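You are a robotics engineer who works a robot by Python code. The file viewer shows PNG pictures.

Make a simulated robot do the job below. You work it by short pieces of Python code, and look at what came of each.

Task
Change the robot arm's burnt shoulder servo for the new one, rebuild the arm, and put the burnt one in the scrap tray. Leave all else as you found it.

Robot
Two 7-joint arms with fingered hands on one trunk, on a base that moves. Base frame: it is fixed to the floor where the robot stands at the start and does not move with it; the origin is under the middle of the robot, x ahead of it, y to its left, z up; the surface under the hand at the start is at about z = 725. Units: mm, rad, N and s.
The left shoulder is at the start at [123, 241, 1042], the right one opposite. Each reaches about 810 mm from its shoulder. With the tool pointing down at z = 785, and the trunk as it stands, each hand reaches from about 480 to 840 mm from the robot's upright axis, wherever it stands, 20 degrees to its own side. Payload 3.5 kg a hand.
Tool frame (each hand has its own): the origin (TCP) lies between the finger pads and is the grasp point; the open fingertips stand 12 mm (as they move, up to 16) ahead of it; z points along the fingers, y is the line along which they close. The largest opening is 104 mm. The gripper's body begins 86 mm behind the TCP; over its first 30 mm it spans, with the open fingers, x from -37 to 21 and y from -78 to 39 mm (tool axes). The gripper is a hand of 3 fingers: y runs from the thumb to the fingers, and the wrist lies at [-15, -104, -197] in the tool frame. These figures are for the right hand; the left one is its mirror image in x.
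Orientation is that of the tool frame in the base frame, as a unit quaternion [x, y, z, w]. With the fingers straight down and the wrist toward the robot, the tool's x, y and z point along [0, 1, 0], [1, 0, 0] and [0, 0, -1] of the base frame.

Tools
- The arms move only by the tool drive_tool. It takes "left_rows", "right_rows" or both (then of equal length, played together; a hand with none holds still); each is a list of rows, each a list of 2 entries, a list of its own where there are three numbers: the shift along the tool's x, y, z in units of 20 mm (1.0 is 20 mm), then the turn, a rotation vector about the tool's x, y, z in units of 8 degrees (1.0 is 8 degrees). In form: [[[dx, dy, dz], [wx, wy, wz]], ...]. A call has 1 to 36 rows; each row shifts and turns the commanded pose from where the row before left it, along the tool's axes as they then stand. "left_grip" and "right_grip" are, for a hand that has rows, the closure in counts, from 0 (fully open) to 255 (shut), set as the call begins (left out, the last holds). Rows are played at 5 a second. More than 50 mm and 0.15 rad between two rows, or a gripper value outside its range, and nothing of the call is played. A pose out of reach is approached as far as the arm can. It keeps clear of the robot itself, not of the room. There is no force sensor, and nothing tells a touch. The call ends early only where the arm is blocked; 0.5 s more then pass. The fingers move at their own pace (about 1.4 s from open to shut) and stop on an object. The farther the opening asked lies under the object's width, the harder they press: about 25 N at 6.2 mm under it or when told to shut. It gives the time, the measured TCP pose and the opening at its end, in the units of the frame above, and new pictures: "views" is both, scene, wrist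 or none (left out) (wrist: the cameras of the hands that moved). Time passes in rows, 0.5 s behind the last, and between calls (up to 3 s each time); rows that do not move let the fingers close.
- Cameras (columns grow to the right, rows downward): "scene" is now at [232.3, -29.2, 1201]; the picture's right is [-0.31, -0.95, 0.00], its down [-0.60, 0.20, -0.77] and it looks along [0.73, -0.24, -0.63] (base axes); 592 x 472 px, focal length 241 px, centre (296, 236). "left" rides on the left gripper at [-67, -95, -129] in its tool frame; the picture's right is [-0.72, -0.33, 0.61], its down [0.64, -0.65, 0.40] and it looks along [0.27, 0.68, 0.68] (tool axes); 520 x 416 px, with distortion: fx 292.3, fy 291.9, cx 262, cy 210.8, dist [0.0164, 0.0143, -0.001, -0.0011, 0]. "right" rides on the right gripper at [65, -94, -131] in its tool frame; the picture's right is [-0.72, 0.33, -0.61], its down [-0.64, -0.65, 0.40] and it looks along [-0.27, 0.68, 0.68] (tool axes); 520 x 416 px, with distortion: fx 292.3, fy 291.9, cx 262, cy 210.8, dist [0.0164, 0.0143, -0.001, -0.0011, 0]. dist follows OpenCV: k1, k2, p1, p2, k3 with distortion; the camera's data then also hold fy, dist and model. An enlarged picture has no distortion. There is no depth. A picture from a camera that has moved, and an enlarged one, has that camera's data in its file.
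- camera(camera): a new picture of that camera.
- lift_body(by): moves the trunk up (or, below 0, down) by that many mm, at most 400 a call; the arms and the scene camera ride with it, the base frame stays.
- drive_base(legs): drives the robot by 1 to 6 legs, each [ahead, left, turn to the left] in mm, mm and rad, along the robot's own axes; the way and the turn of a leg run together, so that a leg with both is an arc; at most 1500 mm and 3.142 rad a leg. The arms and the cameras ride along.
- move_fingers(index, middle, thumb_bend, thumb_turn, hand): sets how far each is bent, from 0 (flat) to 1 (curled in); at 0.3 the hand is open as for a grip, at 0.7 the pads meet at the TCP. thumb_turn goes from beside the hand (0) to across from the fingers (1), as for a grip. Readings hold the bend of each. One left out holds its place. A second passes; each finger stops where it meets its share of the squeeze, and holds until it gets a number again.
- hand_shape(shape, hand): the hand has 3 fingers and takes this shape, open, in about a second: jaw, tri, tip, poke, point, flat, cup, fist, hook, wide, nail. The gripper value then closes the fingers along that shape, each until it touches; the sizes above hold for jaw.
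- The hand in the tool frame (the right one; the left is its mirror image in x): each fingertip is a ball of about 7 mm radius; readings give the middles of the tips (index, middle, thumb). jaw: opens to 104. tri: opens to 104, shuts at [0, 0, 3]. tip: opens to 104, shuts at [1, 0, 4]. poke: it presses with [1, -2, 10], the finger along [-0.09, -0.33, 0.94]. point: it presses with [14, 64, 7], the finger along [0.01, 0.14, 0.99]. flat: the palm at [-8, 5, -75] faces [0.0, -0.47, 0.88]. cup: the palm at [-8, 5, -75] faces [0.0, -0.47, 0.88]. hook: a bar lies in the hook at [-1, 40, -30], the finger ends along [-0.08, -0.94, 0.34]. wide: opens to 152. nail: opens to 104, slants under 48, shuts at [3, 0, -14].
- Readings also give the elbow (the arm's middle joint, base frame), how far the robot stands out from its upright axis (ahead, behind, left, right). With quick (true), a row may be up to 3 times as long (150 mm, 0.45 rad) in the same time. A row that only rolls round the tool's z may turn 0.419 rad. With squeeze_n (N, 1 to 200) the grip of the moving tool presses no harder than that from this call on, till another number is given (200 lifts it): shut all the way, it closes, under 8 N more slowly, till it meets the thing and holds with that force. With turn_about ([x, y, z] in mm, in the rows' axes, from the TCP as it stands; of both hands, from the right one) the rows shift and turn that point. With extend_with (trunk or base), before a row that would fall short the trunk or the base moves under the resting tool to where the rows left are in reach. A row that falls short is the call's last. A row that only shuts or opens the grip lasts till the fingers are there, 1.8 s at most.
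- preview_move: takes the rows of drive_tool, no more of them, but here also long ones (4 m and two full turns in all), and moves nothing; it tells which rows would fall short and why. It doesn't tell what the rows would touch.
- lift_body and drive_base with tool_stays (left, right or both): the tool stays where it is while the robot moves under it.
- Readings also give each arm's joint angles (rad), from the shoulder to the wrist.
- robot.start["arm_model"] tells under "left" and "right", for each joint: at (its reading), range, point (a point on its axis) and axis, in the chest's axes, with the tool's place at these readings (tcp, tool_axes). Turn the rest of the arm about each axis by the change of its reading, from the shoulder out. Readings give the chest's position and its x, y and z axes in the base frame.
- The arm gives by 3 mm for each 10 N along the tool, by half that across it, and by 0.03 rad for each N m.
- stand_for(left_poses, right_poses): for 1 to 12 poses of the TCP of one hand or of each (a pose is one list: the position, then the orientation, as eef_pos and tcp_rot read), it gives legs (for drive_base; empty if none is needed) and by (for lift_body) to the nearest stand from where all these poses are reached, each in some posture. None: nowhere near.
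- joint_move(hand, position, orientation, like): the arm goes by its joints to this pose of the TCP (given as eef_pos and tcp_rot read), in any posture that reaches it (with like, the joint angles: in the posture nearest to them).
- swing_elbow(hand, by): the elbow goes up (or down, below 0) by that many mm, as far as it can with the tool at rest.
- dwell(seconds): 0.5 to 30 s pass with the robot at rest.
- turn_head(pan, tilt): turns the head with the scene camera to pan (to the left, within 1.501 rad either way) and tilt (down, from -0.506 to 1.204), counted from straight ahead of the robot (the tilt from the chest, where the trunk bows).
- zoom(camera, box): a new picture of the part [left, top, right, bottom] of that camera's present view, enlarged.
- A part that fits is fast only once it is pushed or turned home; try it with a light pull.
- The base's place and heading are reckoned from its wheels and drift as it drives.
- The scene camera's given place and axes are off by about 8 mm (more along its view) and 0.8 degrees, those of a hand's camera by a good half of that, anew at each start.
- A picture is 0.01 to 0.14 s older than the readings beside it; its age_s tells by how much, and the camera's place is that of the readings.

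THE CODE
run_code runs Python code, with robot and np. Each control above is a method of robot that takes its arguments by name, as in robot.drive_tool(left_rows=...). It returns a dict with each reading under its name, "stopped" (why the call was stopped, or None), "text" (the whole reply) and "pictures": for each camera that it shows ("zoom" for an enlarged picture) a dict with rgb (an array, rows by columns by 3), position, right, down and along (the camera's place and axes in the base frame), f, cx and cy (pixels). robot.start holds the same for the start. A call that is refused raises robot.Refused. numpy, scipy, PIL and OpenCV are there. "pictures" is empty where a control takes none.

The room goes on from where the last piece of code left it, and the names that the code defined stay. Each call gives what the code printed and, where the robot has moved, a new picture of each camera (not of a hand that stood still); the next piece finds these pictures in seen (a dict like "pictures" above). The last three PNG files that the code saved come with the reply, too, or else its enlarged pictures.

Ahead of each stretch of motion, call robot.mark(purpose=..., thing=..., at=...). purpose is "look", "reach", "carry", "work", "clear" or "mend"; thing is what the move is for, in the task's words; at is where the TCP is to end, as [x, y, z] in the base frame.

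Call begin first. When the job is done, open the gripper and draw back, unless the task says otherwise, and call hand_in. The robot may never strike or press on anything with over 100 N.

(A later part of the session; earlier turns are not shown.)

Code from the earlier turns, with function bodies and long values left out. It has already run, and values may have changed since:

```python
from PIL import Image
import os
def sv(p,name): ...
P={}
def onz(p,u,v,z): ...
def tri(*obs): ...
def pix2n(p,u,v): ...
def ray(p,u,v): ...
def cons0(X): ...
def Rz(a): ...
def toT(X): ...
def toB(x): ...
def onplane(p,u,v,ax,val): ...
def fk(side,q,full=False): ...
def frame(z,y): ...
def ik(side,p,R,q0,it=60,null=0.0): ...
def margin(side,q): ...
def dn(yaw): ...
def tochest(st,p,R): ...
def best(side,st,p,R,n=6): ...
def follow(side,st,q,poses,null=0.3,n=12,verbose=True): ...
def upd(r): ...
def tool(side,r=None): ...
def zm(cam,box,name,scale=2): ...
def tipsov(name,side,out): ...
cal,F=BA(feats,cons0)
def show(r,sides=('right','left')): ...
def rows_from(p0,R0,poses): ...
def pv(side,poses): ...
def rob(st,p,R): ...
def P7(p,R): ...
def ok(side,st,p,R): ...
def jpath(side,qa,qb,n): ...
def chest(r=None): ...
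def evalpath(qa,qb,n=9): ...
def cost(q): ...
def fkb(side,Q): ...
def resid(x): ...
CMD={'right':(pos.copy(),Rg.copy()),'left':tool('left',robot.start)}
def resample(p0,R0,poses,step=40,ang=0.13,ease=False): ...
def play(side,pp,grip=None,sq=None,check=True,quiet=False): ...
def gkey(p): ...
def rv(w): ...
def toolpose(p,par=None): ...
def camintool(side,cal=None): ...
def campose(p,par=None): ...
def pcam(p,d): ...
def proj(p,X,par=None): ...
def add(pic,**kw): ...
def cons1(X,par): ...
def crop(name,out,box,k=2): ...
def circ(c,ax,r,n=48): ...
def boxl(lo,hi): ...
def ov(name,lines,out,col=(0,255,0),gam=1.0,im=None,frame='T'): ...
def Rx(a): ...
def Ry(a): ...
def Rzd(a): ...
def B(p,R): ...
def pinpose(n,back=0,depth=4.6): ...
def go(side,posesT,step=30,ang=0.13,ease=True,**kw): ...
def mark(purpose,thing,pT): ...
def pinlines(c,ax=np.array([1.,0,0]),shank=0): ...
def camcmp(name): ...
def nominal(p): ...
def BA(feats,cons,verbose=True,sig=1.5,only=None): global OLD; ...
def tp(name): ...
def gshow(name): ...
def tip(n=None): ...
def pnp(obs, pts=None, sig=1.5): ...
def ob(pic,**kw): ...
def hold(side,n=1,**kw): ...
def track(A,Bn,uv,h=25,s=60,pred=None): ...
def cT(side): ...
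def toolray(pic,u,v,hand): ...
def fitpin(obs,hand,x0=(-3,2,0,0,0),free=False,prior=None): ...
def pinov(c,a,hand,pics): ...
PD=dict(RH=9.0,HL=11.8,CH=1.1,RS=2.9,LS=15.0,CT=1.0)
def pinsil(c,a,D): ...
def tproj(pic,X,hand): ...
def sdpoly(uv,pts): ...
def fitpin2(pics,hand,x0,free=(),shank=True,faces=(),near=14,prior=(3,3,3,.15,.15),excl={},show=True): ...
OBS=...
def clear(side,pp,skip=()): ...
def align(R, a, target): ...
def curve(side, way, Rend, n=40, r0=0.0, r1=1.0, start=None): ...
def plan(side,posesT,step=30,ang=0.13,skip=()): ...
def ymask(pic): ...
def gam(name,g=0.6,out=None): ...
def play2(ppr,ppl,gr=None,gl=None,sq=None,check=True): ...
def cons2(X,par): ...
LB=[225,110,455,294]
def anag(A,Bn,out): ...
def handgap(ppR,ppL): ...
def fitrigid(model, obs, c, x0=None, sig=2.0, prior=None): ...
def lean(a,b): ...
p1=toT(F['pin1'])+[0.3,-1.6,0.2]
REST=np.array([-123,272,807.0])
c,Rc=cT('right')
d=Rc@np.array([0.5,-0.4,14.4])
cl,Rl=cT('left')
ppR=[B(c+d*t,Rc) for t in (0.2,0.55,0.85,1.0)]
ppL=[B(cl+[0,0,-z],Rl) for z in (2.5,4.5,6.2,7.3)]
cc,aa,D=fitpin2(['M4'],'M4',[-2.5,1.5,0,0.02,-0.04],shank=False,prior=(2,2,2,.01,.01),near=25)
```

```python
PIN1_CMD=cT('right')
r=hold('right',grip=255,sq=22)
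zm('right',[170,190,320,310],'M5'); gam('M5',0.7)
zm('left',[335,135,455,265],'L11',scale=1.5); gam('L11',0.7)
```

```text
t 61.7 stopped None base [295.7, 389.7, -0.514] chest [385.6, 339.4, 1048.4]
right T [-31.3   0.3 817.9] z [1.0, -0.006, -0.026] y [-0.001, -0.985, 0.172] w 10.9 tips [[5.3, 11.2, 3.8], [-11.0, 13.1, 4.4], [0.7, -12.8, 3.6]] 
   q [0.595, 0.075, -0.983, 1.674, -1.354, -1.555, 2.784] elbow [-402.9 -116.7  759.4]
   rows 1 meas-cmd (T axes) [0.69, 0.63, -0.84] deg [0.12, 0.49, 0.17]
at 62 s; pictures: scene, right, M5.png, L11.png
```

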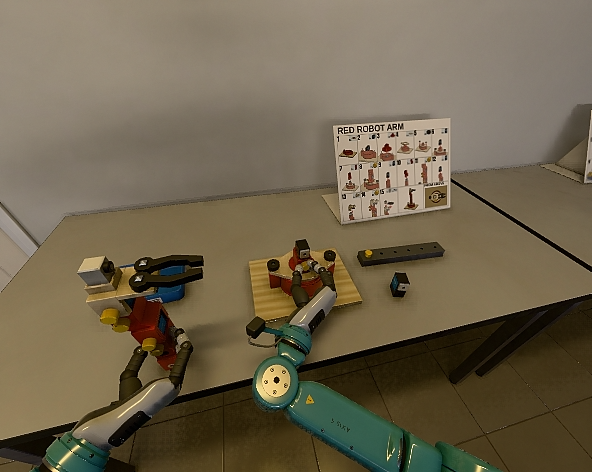

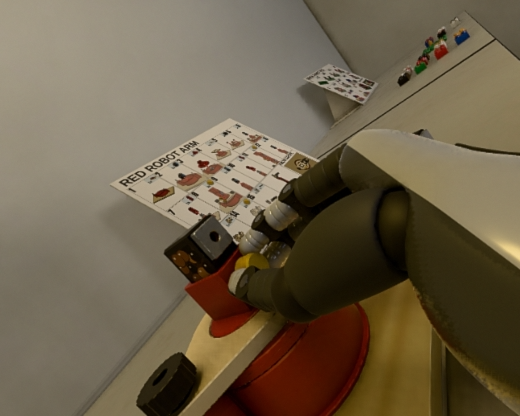

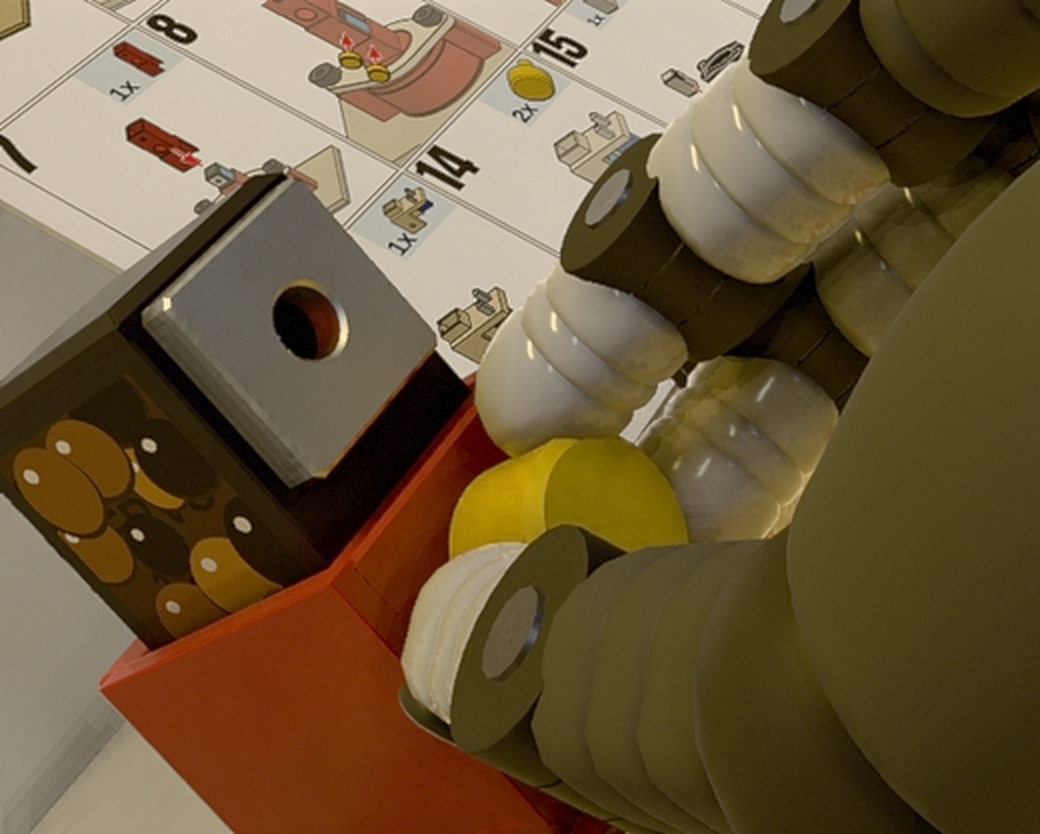

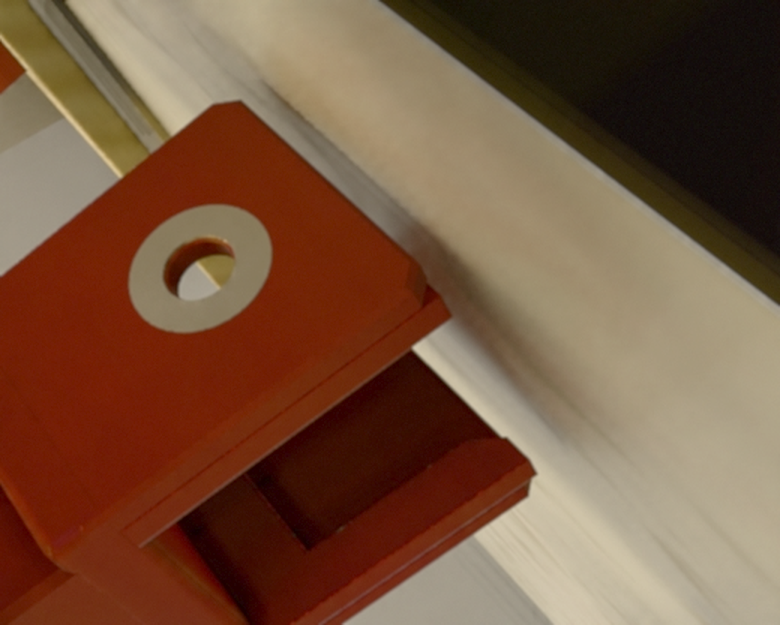

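```python
c,Rc=cT('right'); cl,Rl=cT('left')
mark('work','lower shoulder pin',c+[-30,0,0])
r=play2([B(c+[-d,0,0],Rc) for d in (1.5,3.5,6,9,13,18,24,30)],[B(cl+[0,0,-z],Rl) for z in (0.8,1.6,2.2)])
zm('right',[190,215,300,303],'M6'); zm('scene',[270,230,350,294],'K12'); gam('M6',0.7)
zm('left',LB,'L12'); os.remove('L12.png'); print([track('L10','L12',uv,h=45) for uv in [(310,617),(455,645),(625,755),(590,366)]])
```

```text
t 63.8 stopped None base [295.7, 389.7, -0.515] chest [385.6, 339.3, 1048.4]
right T [-59.7   1.9 819.2] z [1.0, -0.006, -0.017] y [-0.003, -0.985, 0.174] w 10.7 tips [[6.1, 10.5, 3.0], [-11.0, 13.1, 4.4], [-0.3, -11.8, 2.1]] 
   q [0.531, 0.103, -1.011, 1.761, -1.403, -1.588, 2.761] elbow [-424.  -124.2  751.5]
left T [-122.7  273.6  804.3] z [1.0, 0.002, -0.003] y [0.002, -1.0, 0.001] w 21.4 tips [[-6.8, 17.3, 4.1], [11.0, 17.8, 3.7], [-0.8, -20.0, 2.0]] 
   q [1.388, 1.117, -2.164, 2.391, -1.229, -1.079, 0.504] elbow [-311.7  620.2  957. ]
right meas-cmd [2.29, 2.2, 0.46] [-0.01, -0.05, 0.14]
left meas-cmd [0.31, 1.62, -0.2] [-0.03, 0.16, 0.14]
[(array([-6. ,  4.2]), 0.94), (array([-8.7,  4.5]), 0.97), (array([-1.3, -0. ]), 1.0), (array([-10.2,   2.3]), 0.99)]
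at 64 s; pictures: scene, right, K12.png, M6.png
```

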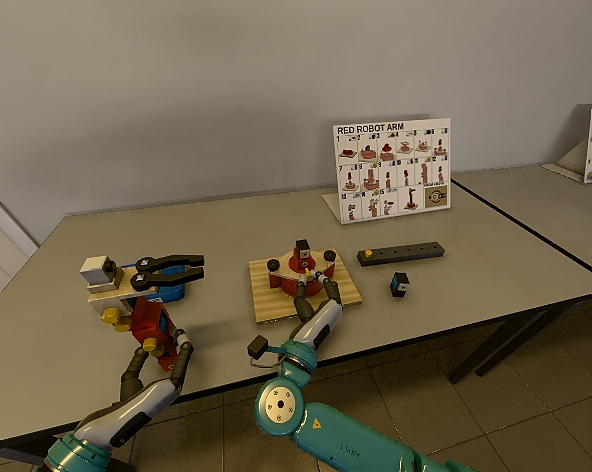

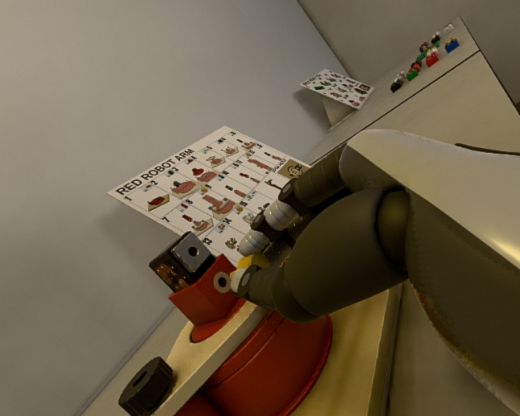

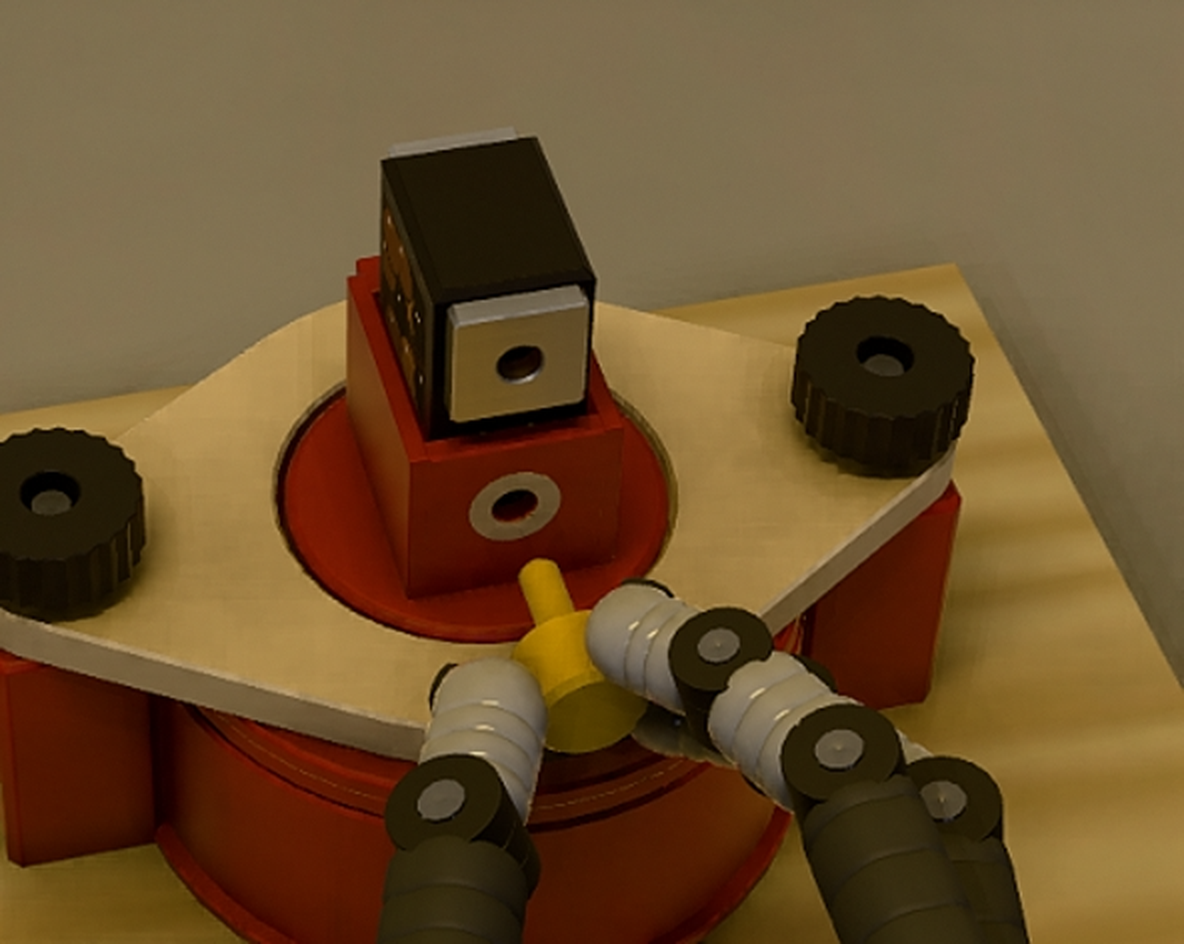

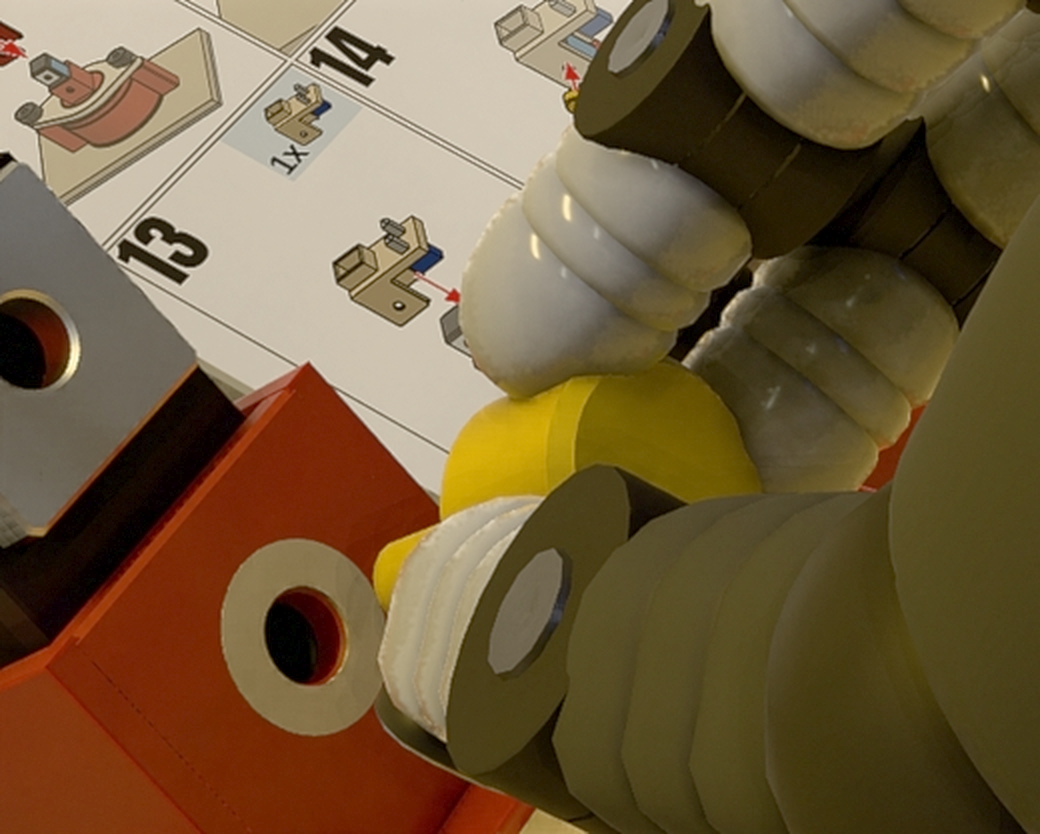

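```python
pnp(ob('K12',knobL=(49,492),knobR=(884,355),boardBR=(956,264)))
h=onplane('K12',515,506,2,814.4); print('hole1',h, 'skFLt',onplane('K12',411,461,2,827.7),'skFRt',onplane('K12',622,428,2,827.7),'skBLt',onplane('K12',347,277,2,827.7))
S={'hole1':toB(h),'skFRt':toB(onplane('K12',622,428,2,827.7)),'skFLt':toB(onplane('K12',411,461,2,827.7))}
pnp(ob('M6',hole1=(306,636),skFRt=(307,363),skFLt=(48,668)),pts=S,sig=3); print('cmd',cT('right')[0])
PD.update(LS=16.0)
pc_,pa_,_=fitpin2(['M6','K12'],'M6',[-2.8,0.5,-0.5,.02,-.03],faces=[('M6',[(575,460),(578,420)]),('K12',[(598,682),(560,698)])],prior=(2,2,2,.1,.1),near=16,excl={'M6':[(500,340,650,402),(705,380,770,470)]})
PIN1_FIRST=(pc_.copy(),pa_.copy())
RK2=align(dn(10),pa_,np.array([0,0,-1.])); tipT=pc_+pa_*(PD['HL']+PD['LS'])
offK=np.array([0.9,2.6,-0.5])
tgt=toT(F['h2'])+[0,0,8]-RK2@tipT-offK; print(tgt)
pp=plan('right',curve('right',[[-68,-40,845],[-45,-150,858],tgt+[-5,3,38],tgt],RK2,r0=0.03,r1=0.9),step=32,ang=0.135)
```

```text
pnp res [0.1, 0.4, 0.4]
K12 tool [-375.98, 108.6, 1199.0] z [0.73, -0.177, -0.66] y [-0.641, 0.155, -0.751] corr [-0.02, 0.06, 0.0] [-0.0, -0.01, 0.0]
hole1 [-19.4  -0.9 814.4] skFLt [-19.5  15.2 827.7] skFRt [-19.9 -16.6 827.7] skBLt [ 20.6  15.5 827.7]
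pnp res [3.8, 1.1, 3.2]
M6 tool [-60.74, 0.2, 817.89] z [1.0, -0.007, -0.017] y [-0.004, -0.985, 0.175] corr [-0.92, -0.48, -0.62] [0.01, 0.0, -0.01]
cmd [-62.   -0.3 818.7]
pin c [-3.83, 0.49, 0.39] axis [0.074, -0.015, 0.997] tip [-1.79, 0.08, 27.76] {} sd [0.06, 0.1, 0.09, 0.0, 0.0]
[  31.  -231.   782.7]
rows 19
clear {'tower': (5, 0, 0), 'base': (-4, 0, 0), 'servo': (53, 18, 1), 'rack': (13, 18, 0), 'table': (32, 0, 7)}
at 64 s; pictures: o1.png
```

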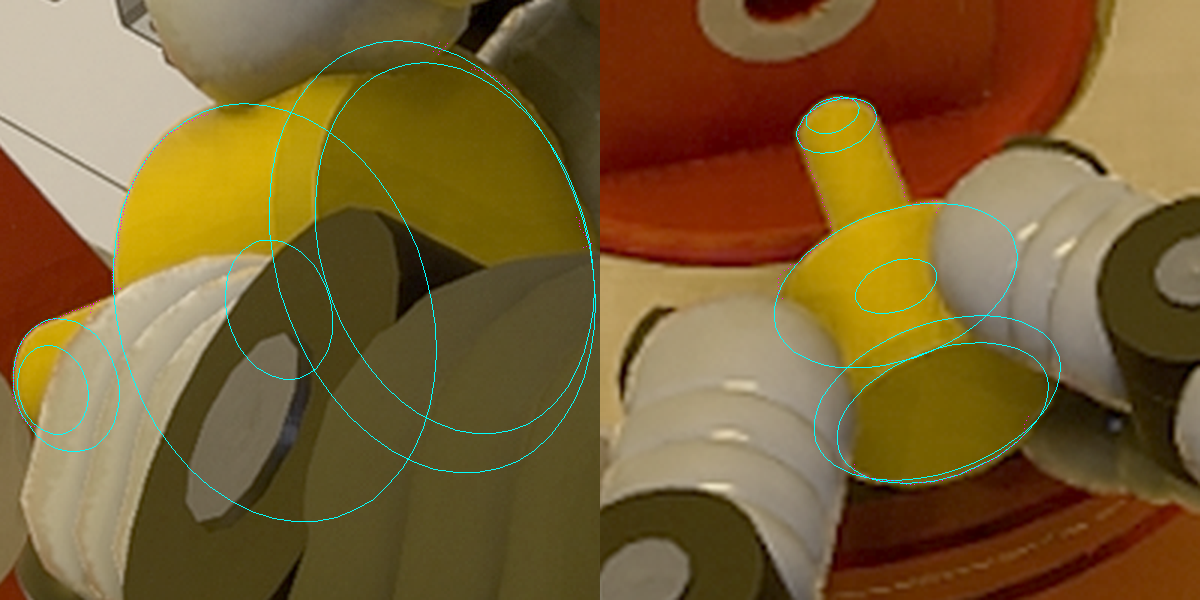

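```python
mark('carry','lower shoulder pin to the pin rack',tgt-[0,0,22])
r=play('right',pp)
zm('right',[190,215,300,303],'J5'); zm('scene',[352,228,407,272],'K13'); zm('right',[150,100,420,416],'J6',scale=1.5); gam('J5');gam('K13');gam('J6')
```

```text
t 68.2 stopped None base [295.7, 389.7, -0.515] chest [386.5, 339.3, 1048.7]
right T [  32.3 -229.5  782.9] z [0.029, -0.074, -0.997] y [0.985, 0.174, 0.016] w 9.1 tips [[6.7, 8.7, 3.2], [-10.8, 14.3, 4.1], [0.4, -10.9, 3.1]] 
   q [1.374, 0.895, -1.051, 1.525, 1.007, -1.061, 0.298] elbow [-336.1 -344.9  956.2]
   rows 19 meas-cmd (T axes) [1.33, 1.48, 0.21] deg [-0.2, -0.06, 0.01]
at 68 s; pictures: scene, right, J5.png, K13.png, J6.png
```

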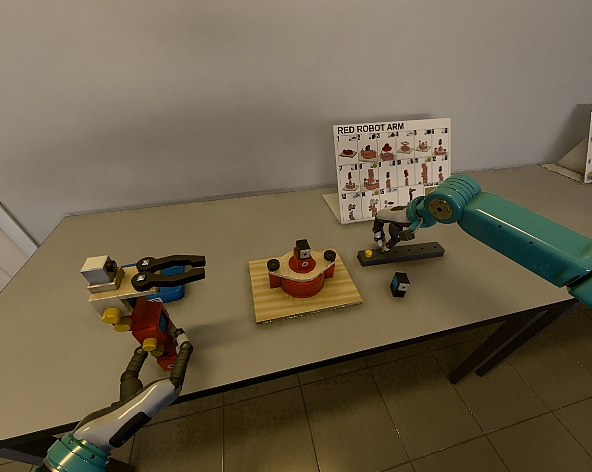

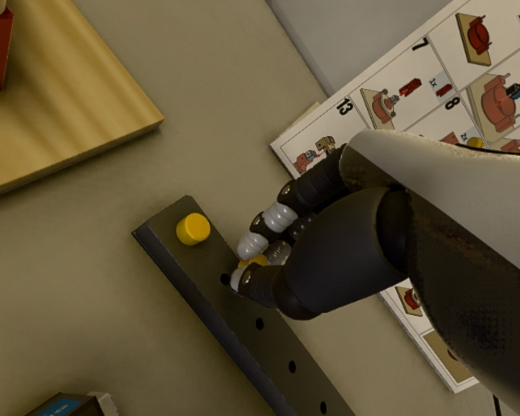

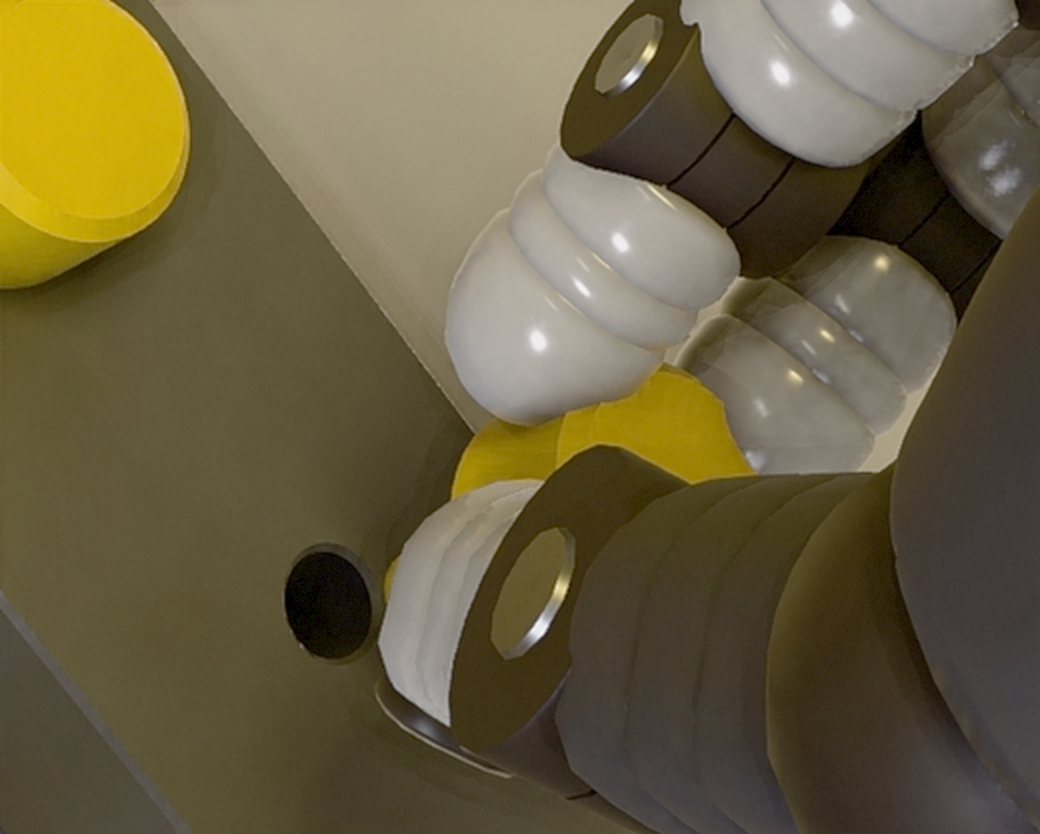

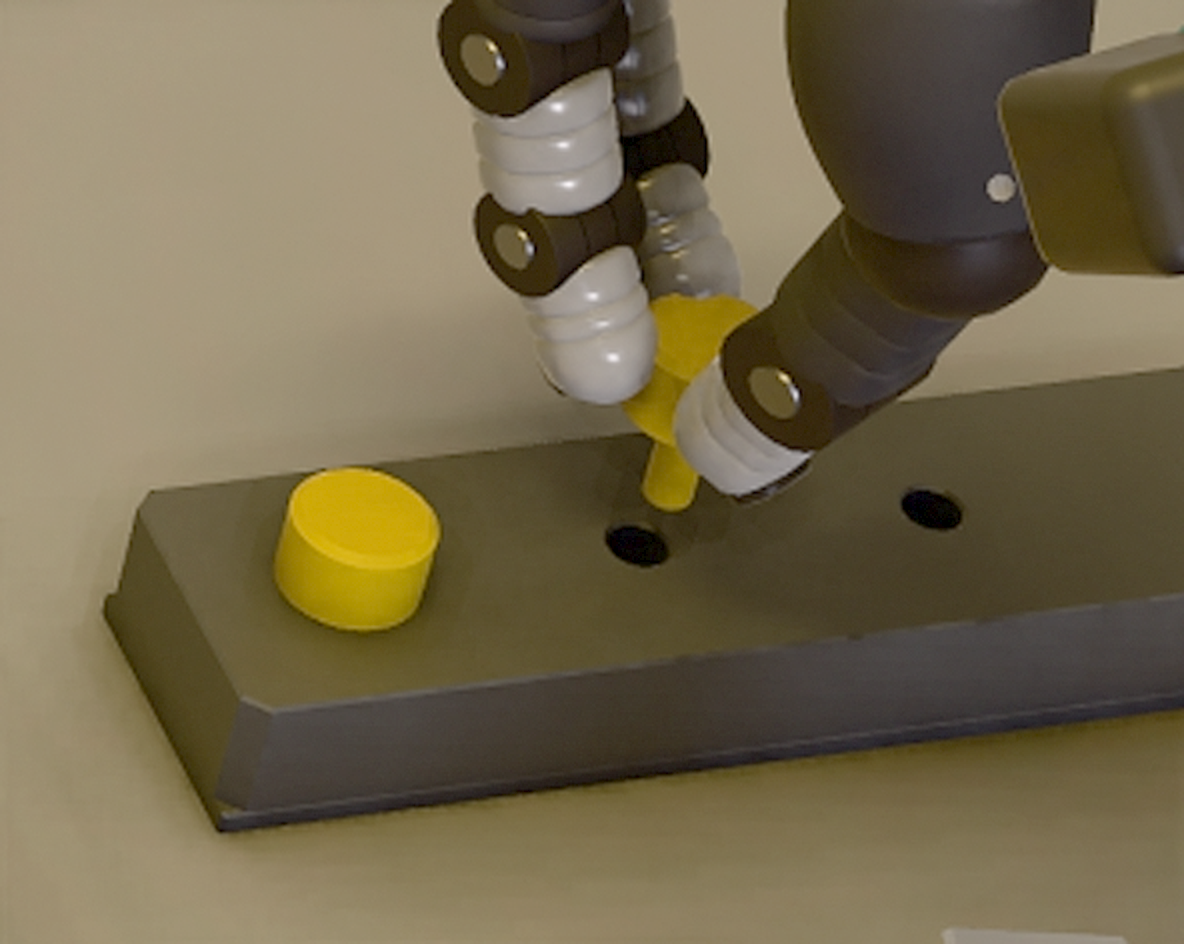

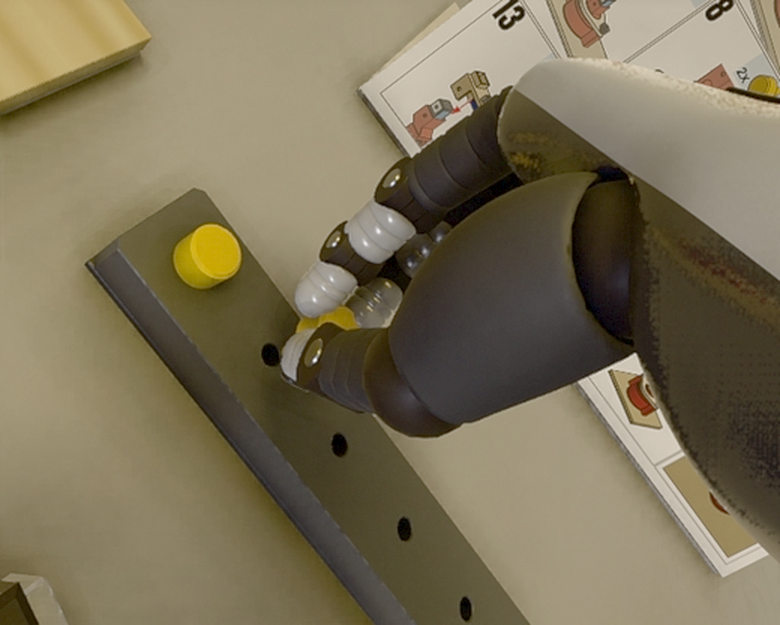

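```python
pnp(ob('K13',h2=(637,545),h3=(932,509)))
pnp(ob('J5',h2=(329,603))+ob('J6',boardBR=(151,38),gBL=(380,94),h3=(339.5,444.5),h4=(404.5,529),h5=(466,608))); print('cmd',cT('right')[0])
pc_,pa_,_=fitpin2(['J5','K13'],'J5',[-4.8,0.6,0.4,.074,-.015],prior=(1.5,1,0.7,.06,.06),near=14,excl={'J5':[(495,340,660,440),(700,380,770,475),(0,0,300,300)],'K13':[(600,280,720,400),(200,400,500,700)]})
t,R=tp('J5'); tipT=pc_+pa_*(PD['HL']+PD['LS']); dd=t+R@tipT-toT(F['h2']); print('tip-hole',dd,'axis',(R@pa_).round(3).tolist())
```

```text
pnp res [0.8, 0.8]
K13 tool [-375.62, 108.62, 1198.03] z [0.73, -0.177, -0.66] y [-0.642, 0.155, -0.751] corr [-0.07, 0.01, -0.17] [0.01, 0.02, 0.01]
pnp res [0.7, 1.9, 1.1, 0.6, 0.3, 0.4]
J5 tool [31.2, -228.53, 782.61] z [0.03, -0.073, -0.997] y [0.984, 0.175, 0.017] corr [-1.2, 0.69, -0.08] [0.02, -0.02, -0.01]
cmd [  31.  -231.   782.7]
pin c [-4.58, 0.78, 0.56] axis [0.05, -0.026, 0.998] tip [-3.2, 0.06, 27.96] {} sd [0.11, 0.23, 0.22, 0.0, 0.01]
tip-hole [-0.4 -1.6  8.3] axis [-0.005, -0.028, -1.0]
at 68 s; pictures: o1.png
```

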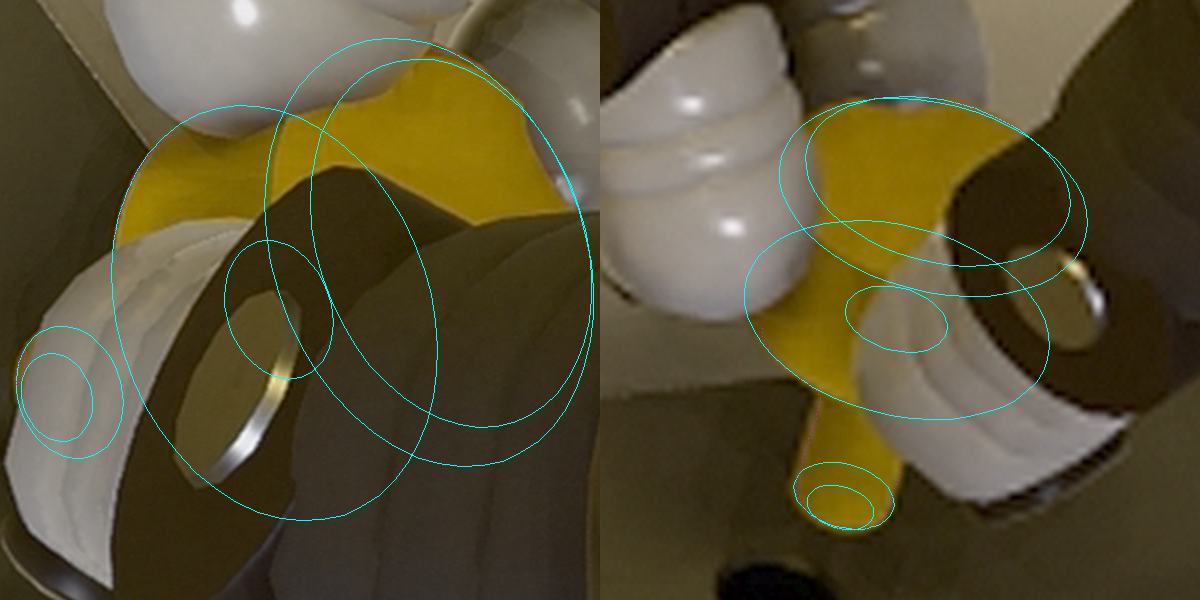

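```python
c,Rc=cT('right'); c=c+[0.4,1.8,0]
r=play('right',[B(c+[0,0,-d],Rc) for d in (2,5,8,11,15,19.5,22.5)])
zm('scene',[352,228,407,272],'K14',scale=1); gam('K14')
zm('left',LB,'L13'); os.remove('L13.png'); print([track('L12','L13',uv,h=45) for uv in [(305,620),(447,650),(625,755),(580,368)]])
```

```text
t 70.0 stopped None base [295.7, 389.7, -0.515] chest [386.5, 339.3, 1048.7]
right T [  33.6 -227.8  759.9] z [0.029, -0.074, -0.997] y [0.985, 0.174, 0.016] w 11.0 tips [[6.3, 9.1, 2.9], [-12.1, 12.8, 4.6], [0.3, -10.6, 2.1]] 
   q [1.335, 0.878, -1.058, 1.497, 0.979, -1.014, 0.3] elbow [-336.1 -339.   946.2]
   rows 7 meas-cmd (T axes) [2.25, 1.38, -0.29] deg [-0.2, -0.06, 0.01]
[(array([0.1, 5.4]), 0.94), (array([0.7, 8.1]), 0.96), (array([-1.2,  7.8]), 1.0), (array([4.2, 8.5]), 0.96)]
at 70 s; pictures: scene, right, K14.png
```

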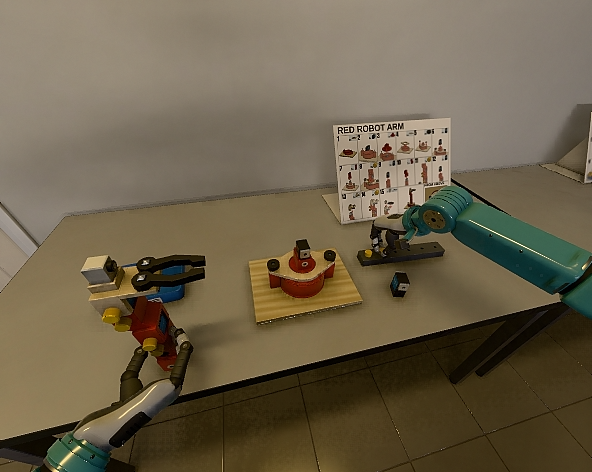

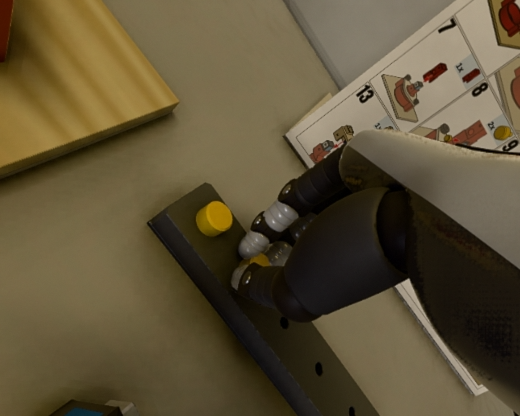

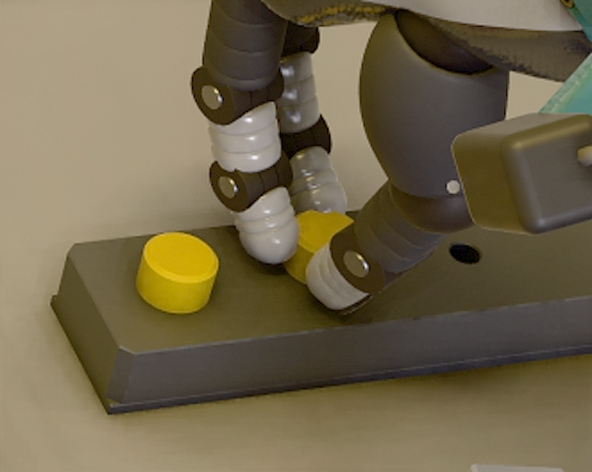

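```python
RACK2=cT('right'); c,Rc=cT('right')
OBS['tower']=([-20,-16,800],[21,16,853]); OBS.pop('jaws',None)
RS90=dn(90); SOCK=np.array([0.5,-0.6,0])
gS=SOCK+[-2.5,0,844]
ppR=[CMD['right']]*3+plan('right',curve('right',[c+[0,0,25],[22,-170,850],[4,-60,885],gS+[0,-3,36],gS+[0,0,26]],RS90,r0=0.1,r1=0.92),step=30,ang=0.135)
print(pv('right',ppR+[B(gS,RS90),B(gS+[0,0,45],RS90),B([-145,-105,800],RS90),B([-145,-105,770],RS90),B([-77,-215,800],dn(73)),B([-77,-215,770],dn(73))])['text'][:200])
mark('reach','burnt shoulder servo',gS)
r=play2(ppR,[CMD['left']],gr=152,sq=6)
zm('right',[120,170,340,346],'N0'); zm('scene',[270,215,350,279],'K15'); gam('N0',0.7); gam('K15',0.8)
zm('left',LB,'L14'); os.remove('L14.png'); print([track('L13','L14',uv,h=45) for uv in [(305,625),(447,658),(625,762),(584,376)]])
```

```text
rows 14
clear {'tower': (-6, 13, 0), 'base': (35, 13, 0), 'servo': (47, 0, 2), 'rack': (1, 0, 0), 'table': (22, 0, 0)}
every row is in reach
right fingertips at the last pose, as now bent (base frame): [[631.0, -145.0, 767.0], [647.0, -154.0, 766.0], [623.0, -163.0, 768.0]]
t 75.1 stopped None base [295.7, 389.7, -0.515] chest [385.6, 340.2, 1047.2]
right T [ -1.4   2.2 869. ] z [-0.002, -0.0, -1.0] y [-0.004, 1.0, -0.0] w 40.6 tips [[7.4, 27.5, 4.0], [-11.4, 28.3, 4.4], [-0.4, -29.5, 2.7]] 
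   q [1.634, 0.365, -1.007, 1.119, 1.693, -1.534, -0.956] elbow [-227.6 -215.1  991.4]
left T [-122.6  273.7  804.8] z [1.0, 0.002, -0.003] y [0.002, -1.0, 0.001] w 22.7 tips [[-5.5, 19.0, 3.5], [9.7, 17.8, 3.7], [0.0, -21.5, 3.4]] 
   q [1.393, 1.122, -2.162, 2.398, -1.225, -1.077, 0.499] elbow [-314.6  622.7  959.1]
right meas-cmd [0.58, 2.77, -1.0] [-0.02, 0.11, 0.24]
left meas-cmd [0.4, 1.66, 0.3] [-0.03, 0.16, 0.14]
[(array([18.2, -1.5]), 0.93), (array([21.9, -4.1]), 0.97), (array([9.5, 2.8]), 1.0), (array([21.2,  1.3]), 0.87)]
at 75 s; pictures: scene, right, N0.png, K15.png
```

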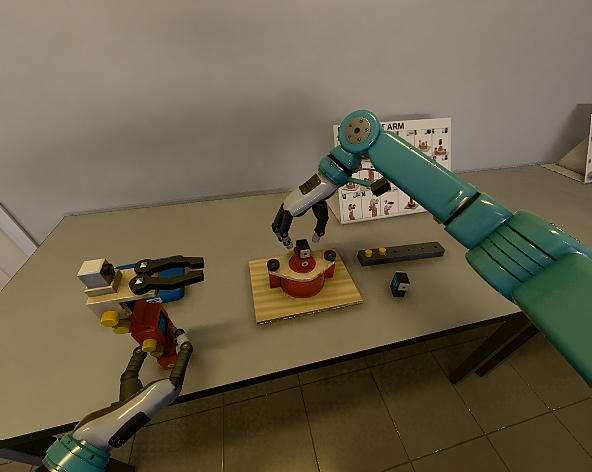

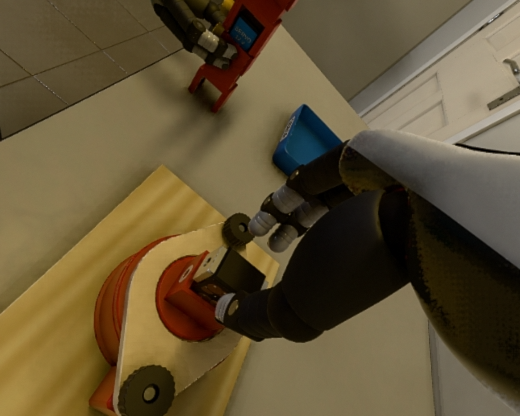

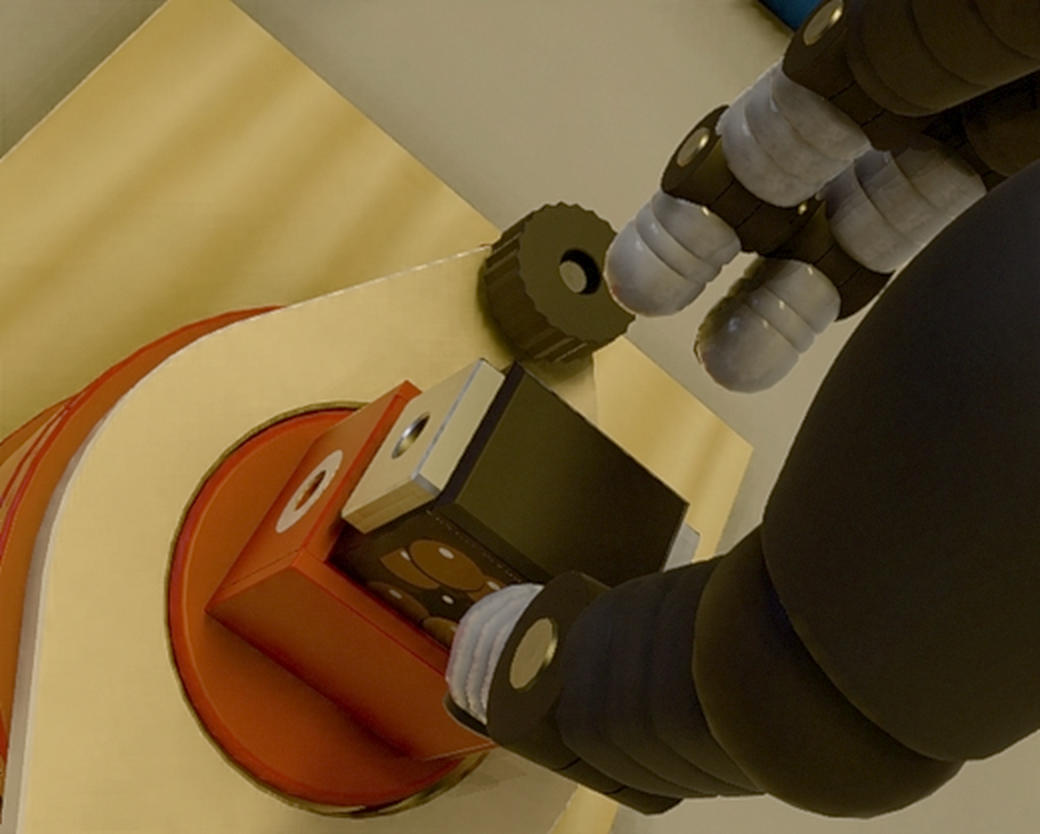

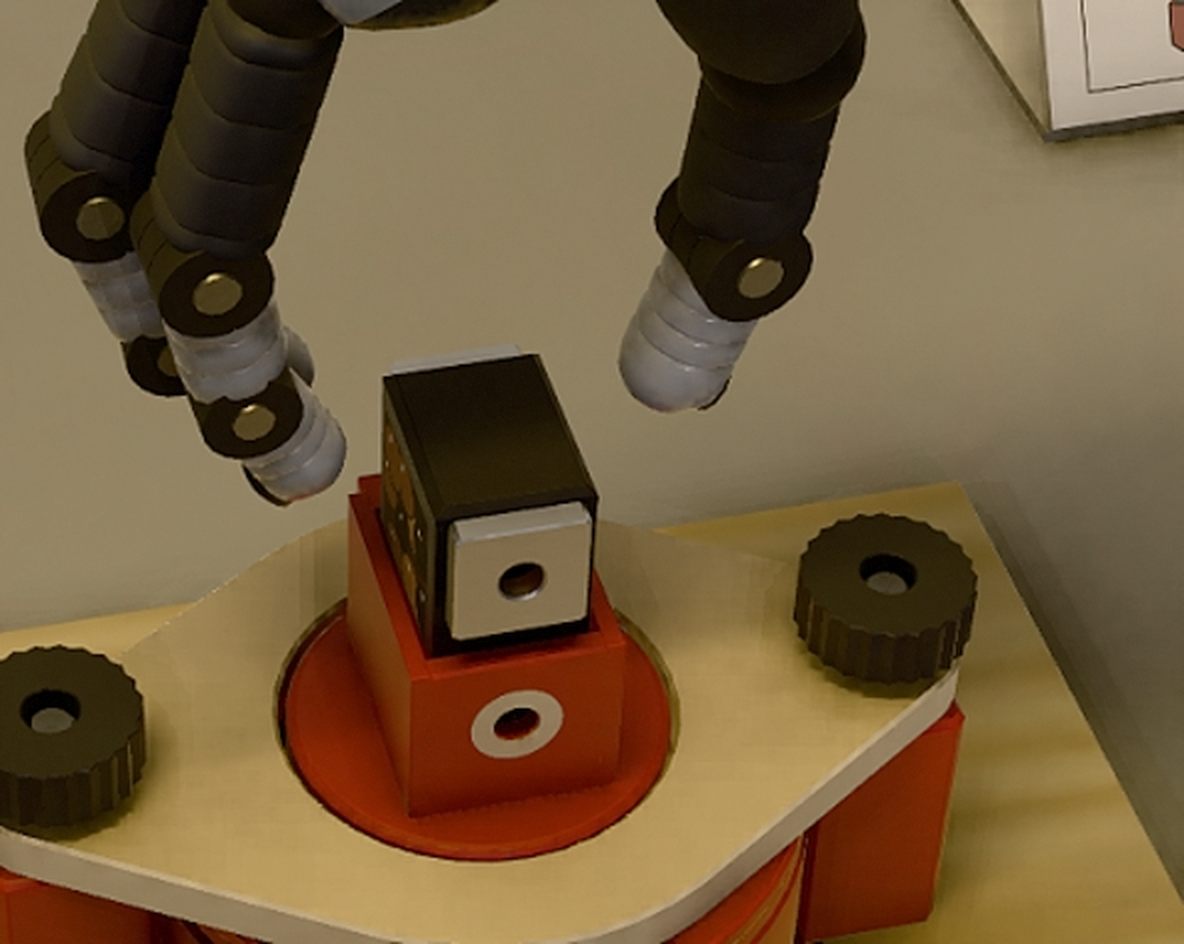

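```python
zm('right',[90,335,210,416],'N1',scale=1)
pnp(ob('K15',knobL=(51,710),knobR=(888,573),boardBR=(960,483),gBL=(1089,92)))
P['Nf']=dict(seen['right'],cam='right',r=P['N0']['r'],im=Image.fromarray(seen['right']['rgb']),scale=1)
pnp(ob('N0',knobL=(579,272),boardBL=(754,449))+ob('Nf',knobR=(151,394),boardFL=(162.3,164.5)),sig=1.2); print('cmd',cT('right')[0])
for k,o in dict(tFL=[('K15',437,522),('N0',519,362)],tBL=[('K15',384,377),('N0',689,505)],tFR=[('K15',598,494),('N0',433,507)],horn=[('K15',521,579),('N0',412,434)],hole1=[('K15',517,724),('N0',309,490)],skFLt=[('K15',413,679),('N0',408,381)],skFRt=[('K15',625,646),('N0',293,560)],skFRb=[('K15',616,782),('N0',205,609)]).items():
    X,res=tri(*o); print(k,toT(X).round(2).tolist(),res)
```

```text
pnp res [0.3, 0.4, 1.0, 1.2]
K15 tool [-375.33, 108.96, 1197.44] z [0.73, -0.177, -0.66] y [-0.641, 0.155, -0.752] corr [-0.09, 0.31, 0.04] [-0.01, -0.03, -0.01]
pnp res [1.5, 1.4, 0.4, 0.4]
N0 tool [-0.8, 3.03, 869.25] z [-0.002, -0.001, -1.0] y [-0.005, 1.0, -0.001] corr [0.44, 1.56, 0.29] [0.01, 0.03, 0.02]
cmd [ -2.   -0.6 870. ]
tFL [-14.83, 11.25, 854.06] [0.3, 0.3]
tBL [16.78, 11.22, 853.98] [0.0, 0.0]
tFR [-15.12, -12.52, 854.35] [0.2, 0.2]
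horn [-19.05, -0.48, 843.92] [0.1, 0.1]
hole1 [-19.72, -0.66, 814.75] [0.0, 0.0]
skFLt [-19.26, 15.33, 827.62] [0.1, 0.1]
skFRt [-19.77, -16.33, 827.85] [0.2, 0.2]
skFRb [-19.43, -16.63, 798.2] [0.2, 0.2]
at 75 s; pictures: N1.png
```

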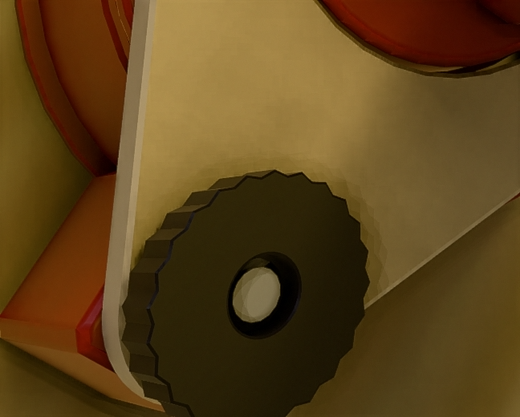

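```python
offS=np.array([1.2,3.6,-0.75]); gS=np.array([-1.6,-1.05,845.5])-offS
c,Rc=cT('right')
r=play('right',[B([gS[0],gS[1],z],RS90) for z in (866,859,852,848,gS[2])]); SOCK_CMD=cT('right')
NB=[130,190,330,350]; KB=[270,215,350,279]
zm('right',NB,'N2'); zm('scene',KB,'K16'); os.remove('N2.png'); os.remove('K16.png')
r=hold('right',grip=255,sq=12)
zm('right',NB,'N3'); zm('scene',KB,'K17'); gam('N3',0.7); gam('K17',0.8)
print([track('K16','K17',uv,h=35) for uv in [(521,579),(517,724),(888,573)]])
```

```text
t 76.4 stopped None base [295.7, 389.7, -0.515] chest [385.4, 340.2, 1047.7]
right T [ -1.2  -3.7 844.9] z [-0.003, -0.003, -1.0] y [0.0, 1.0, -0.003] w 40.6 tips [[7.4, 27.5, 4.0], [-11.4, 28.3, 4.4], [-0.4, -29.5, 2.7]] 
   q [1.599, 0.387, -1.038, 1.131, 1.702, -1.491, -0.986] elbow [-235.1 -223.4  978.2]
   rows 5 meas-cmd (T axes) [1.62, 1.0, -1.35] deg [-0.16, 0.2, -0.01]
t 78.0 stopped None base [295.7, 389.7, -0.514] chest [385.4, 340.3, 1047.7]
right T [ -1.   -3.5 844.9] z [-0.003, -0.003, -1.0] y [0.0, 1.0, -0.003] w 20.4 tips [[6.1, 17.7, 4.1], [-10.9, 18.6, 3.8], [0.0, -16.4, 3.5]] 
   q [1.599, 0.387, -1.038, 1.131, 1.702, -1.489, -0.986] elbow [-235.1 -223.4  978.2]
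   rows 1 meas-cmd (T axes) [1.76, 1.17, -1.35] deg [-0.16, 0.2, -0.01]
[(array([ 3.5, -2.4]), 0.99), (array([ 2.1, -0.3]), 0.99), (array([0.6, 0.1]), 0.99)]
at 78 s; pictures: scene, right, N3.png, K17.png
```

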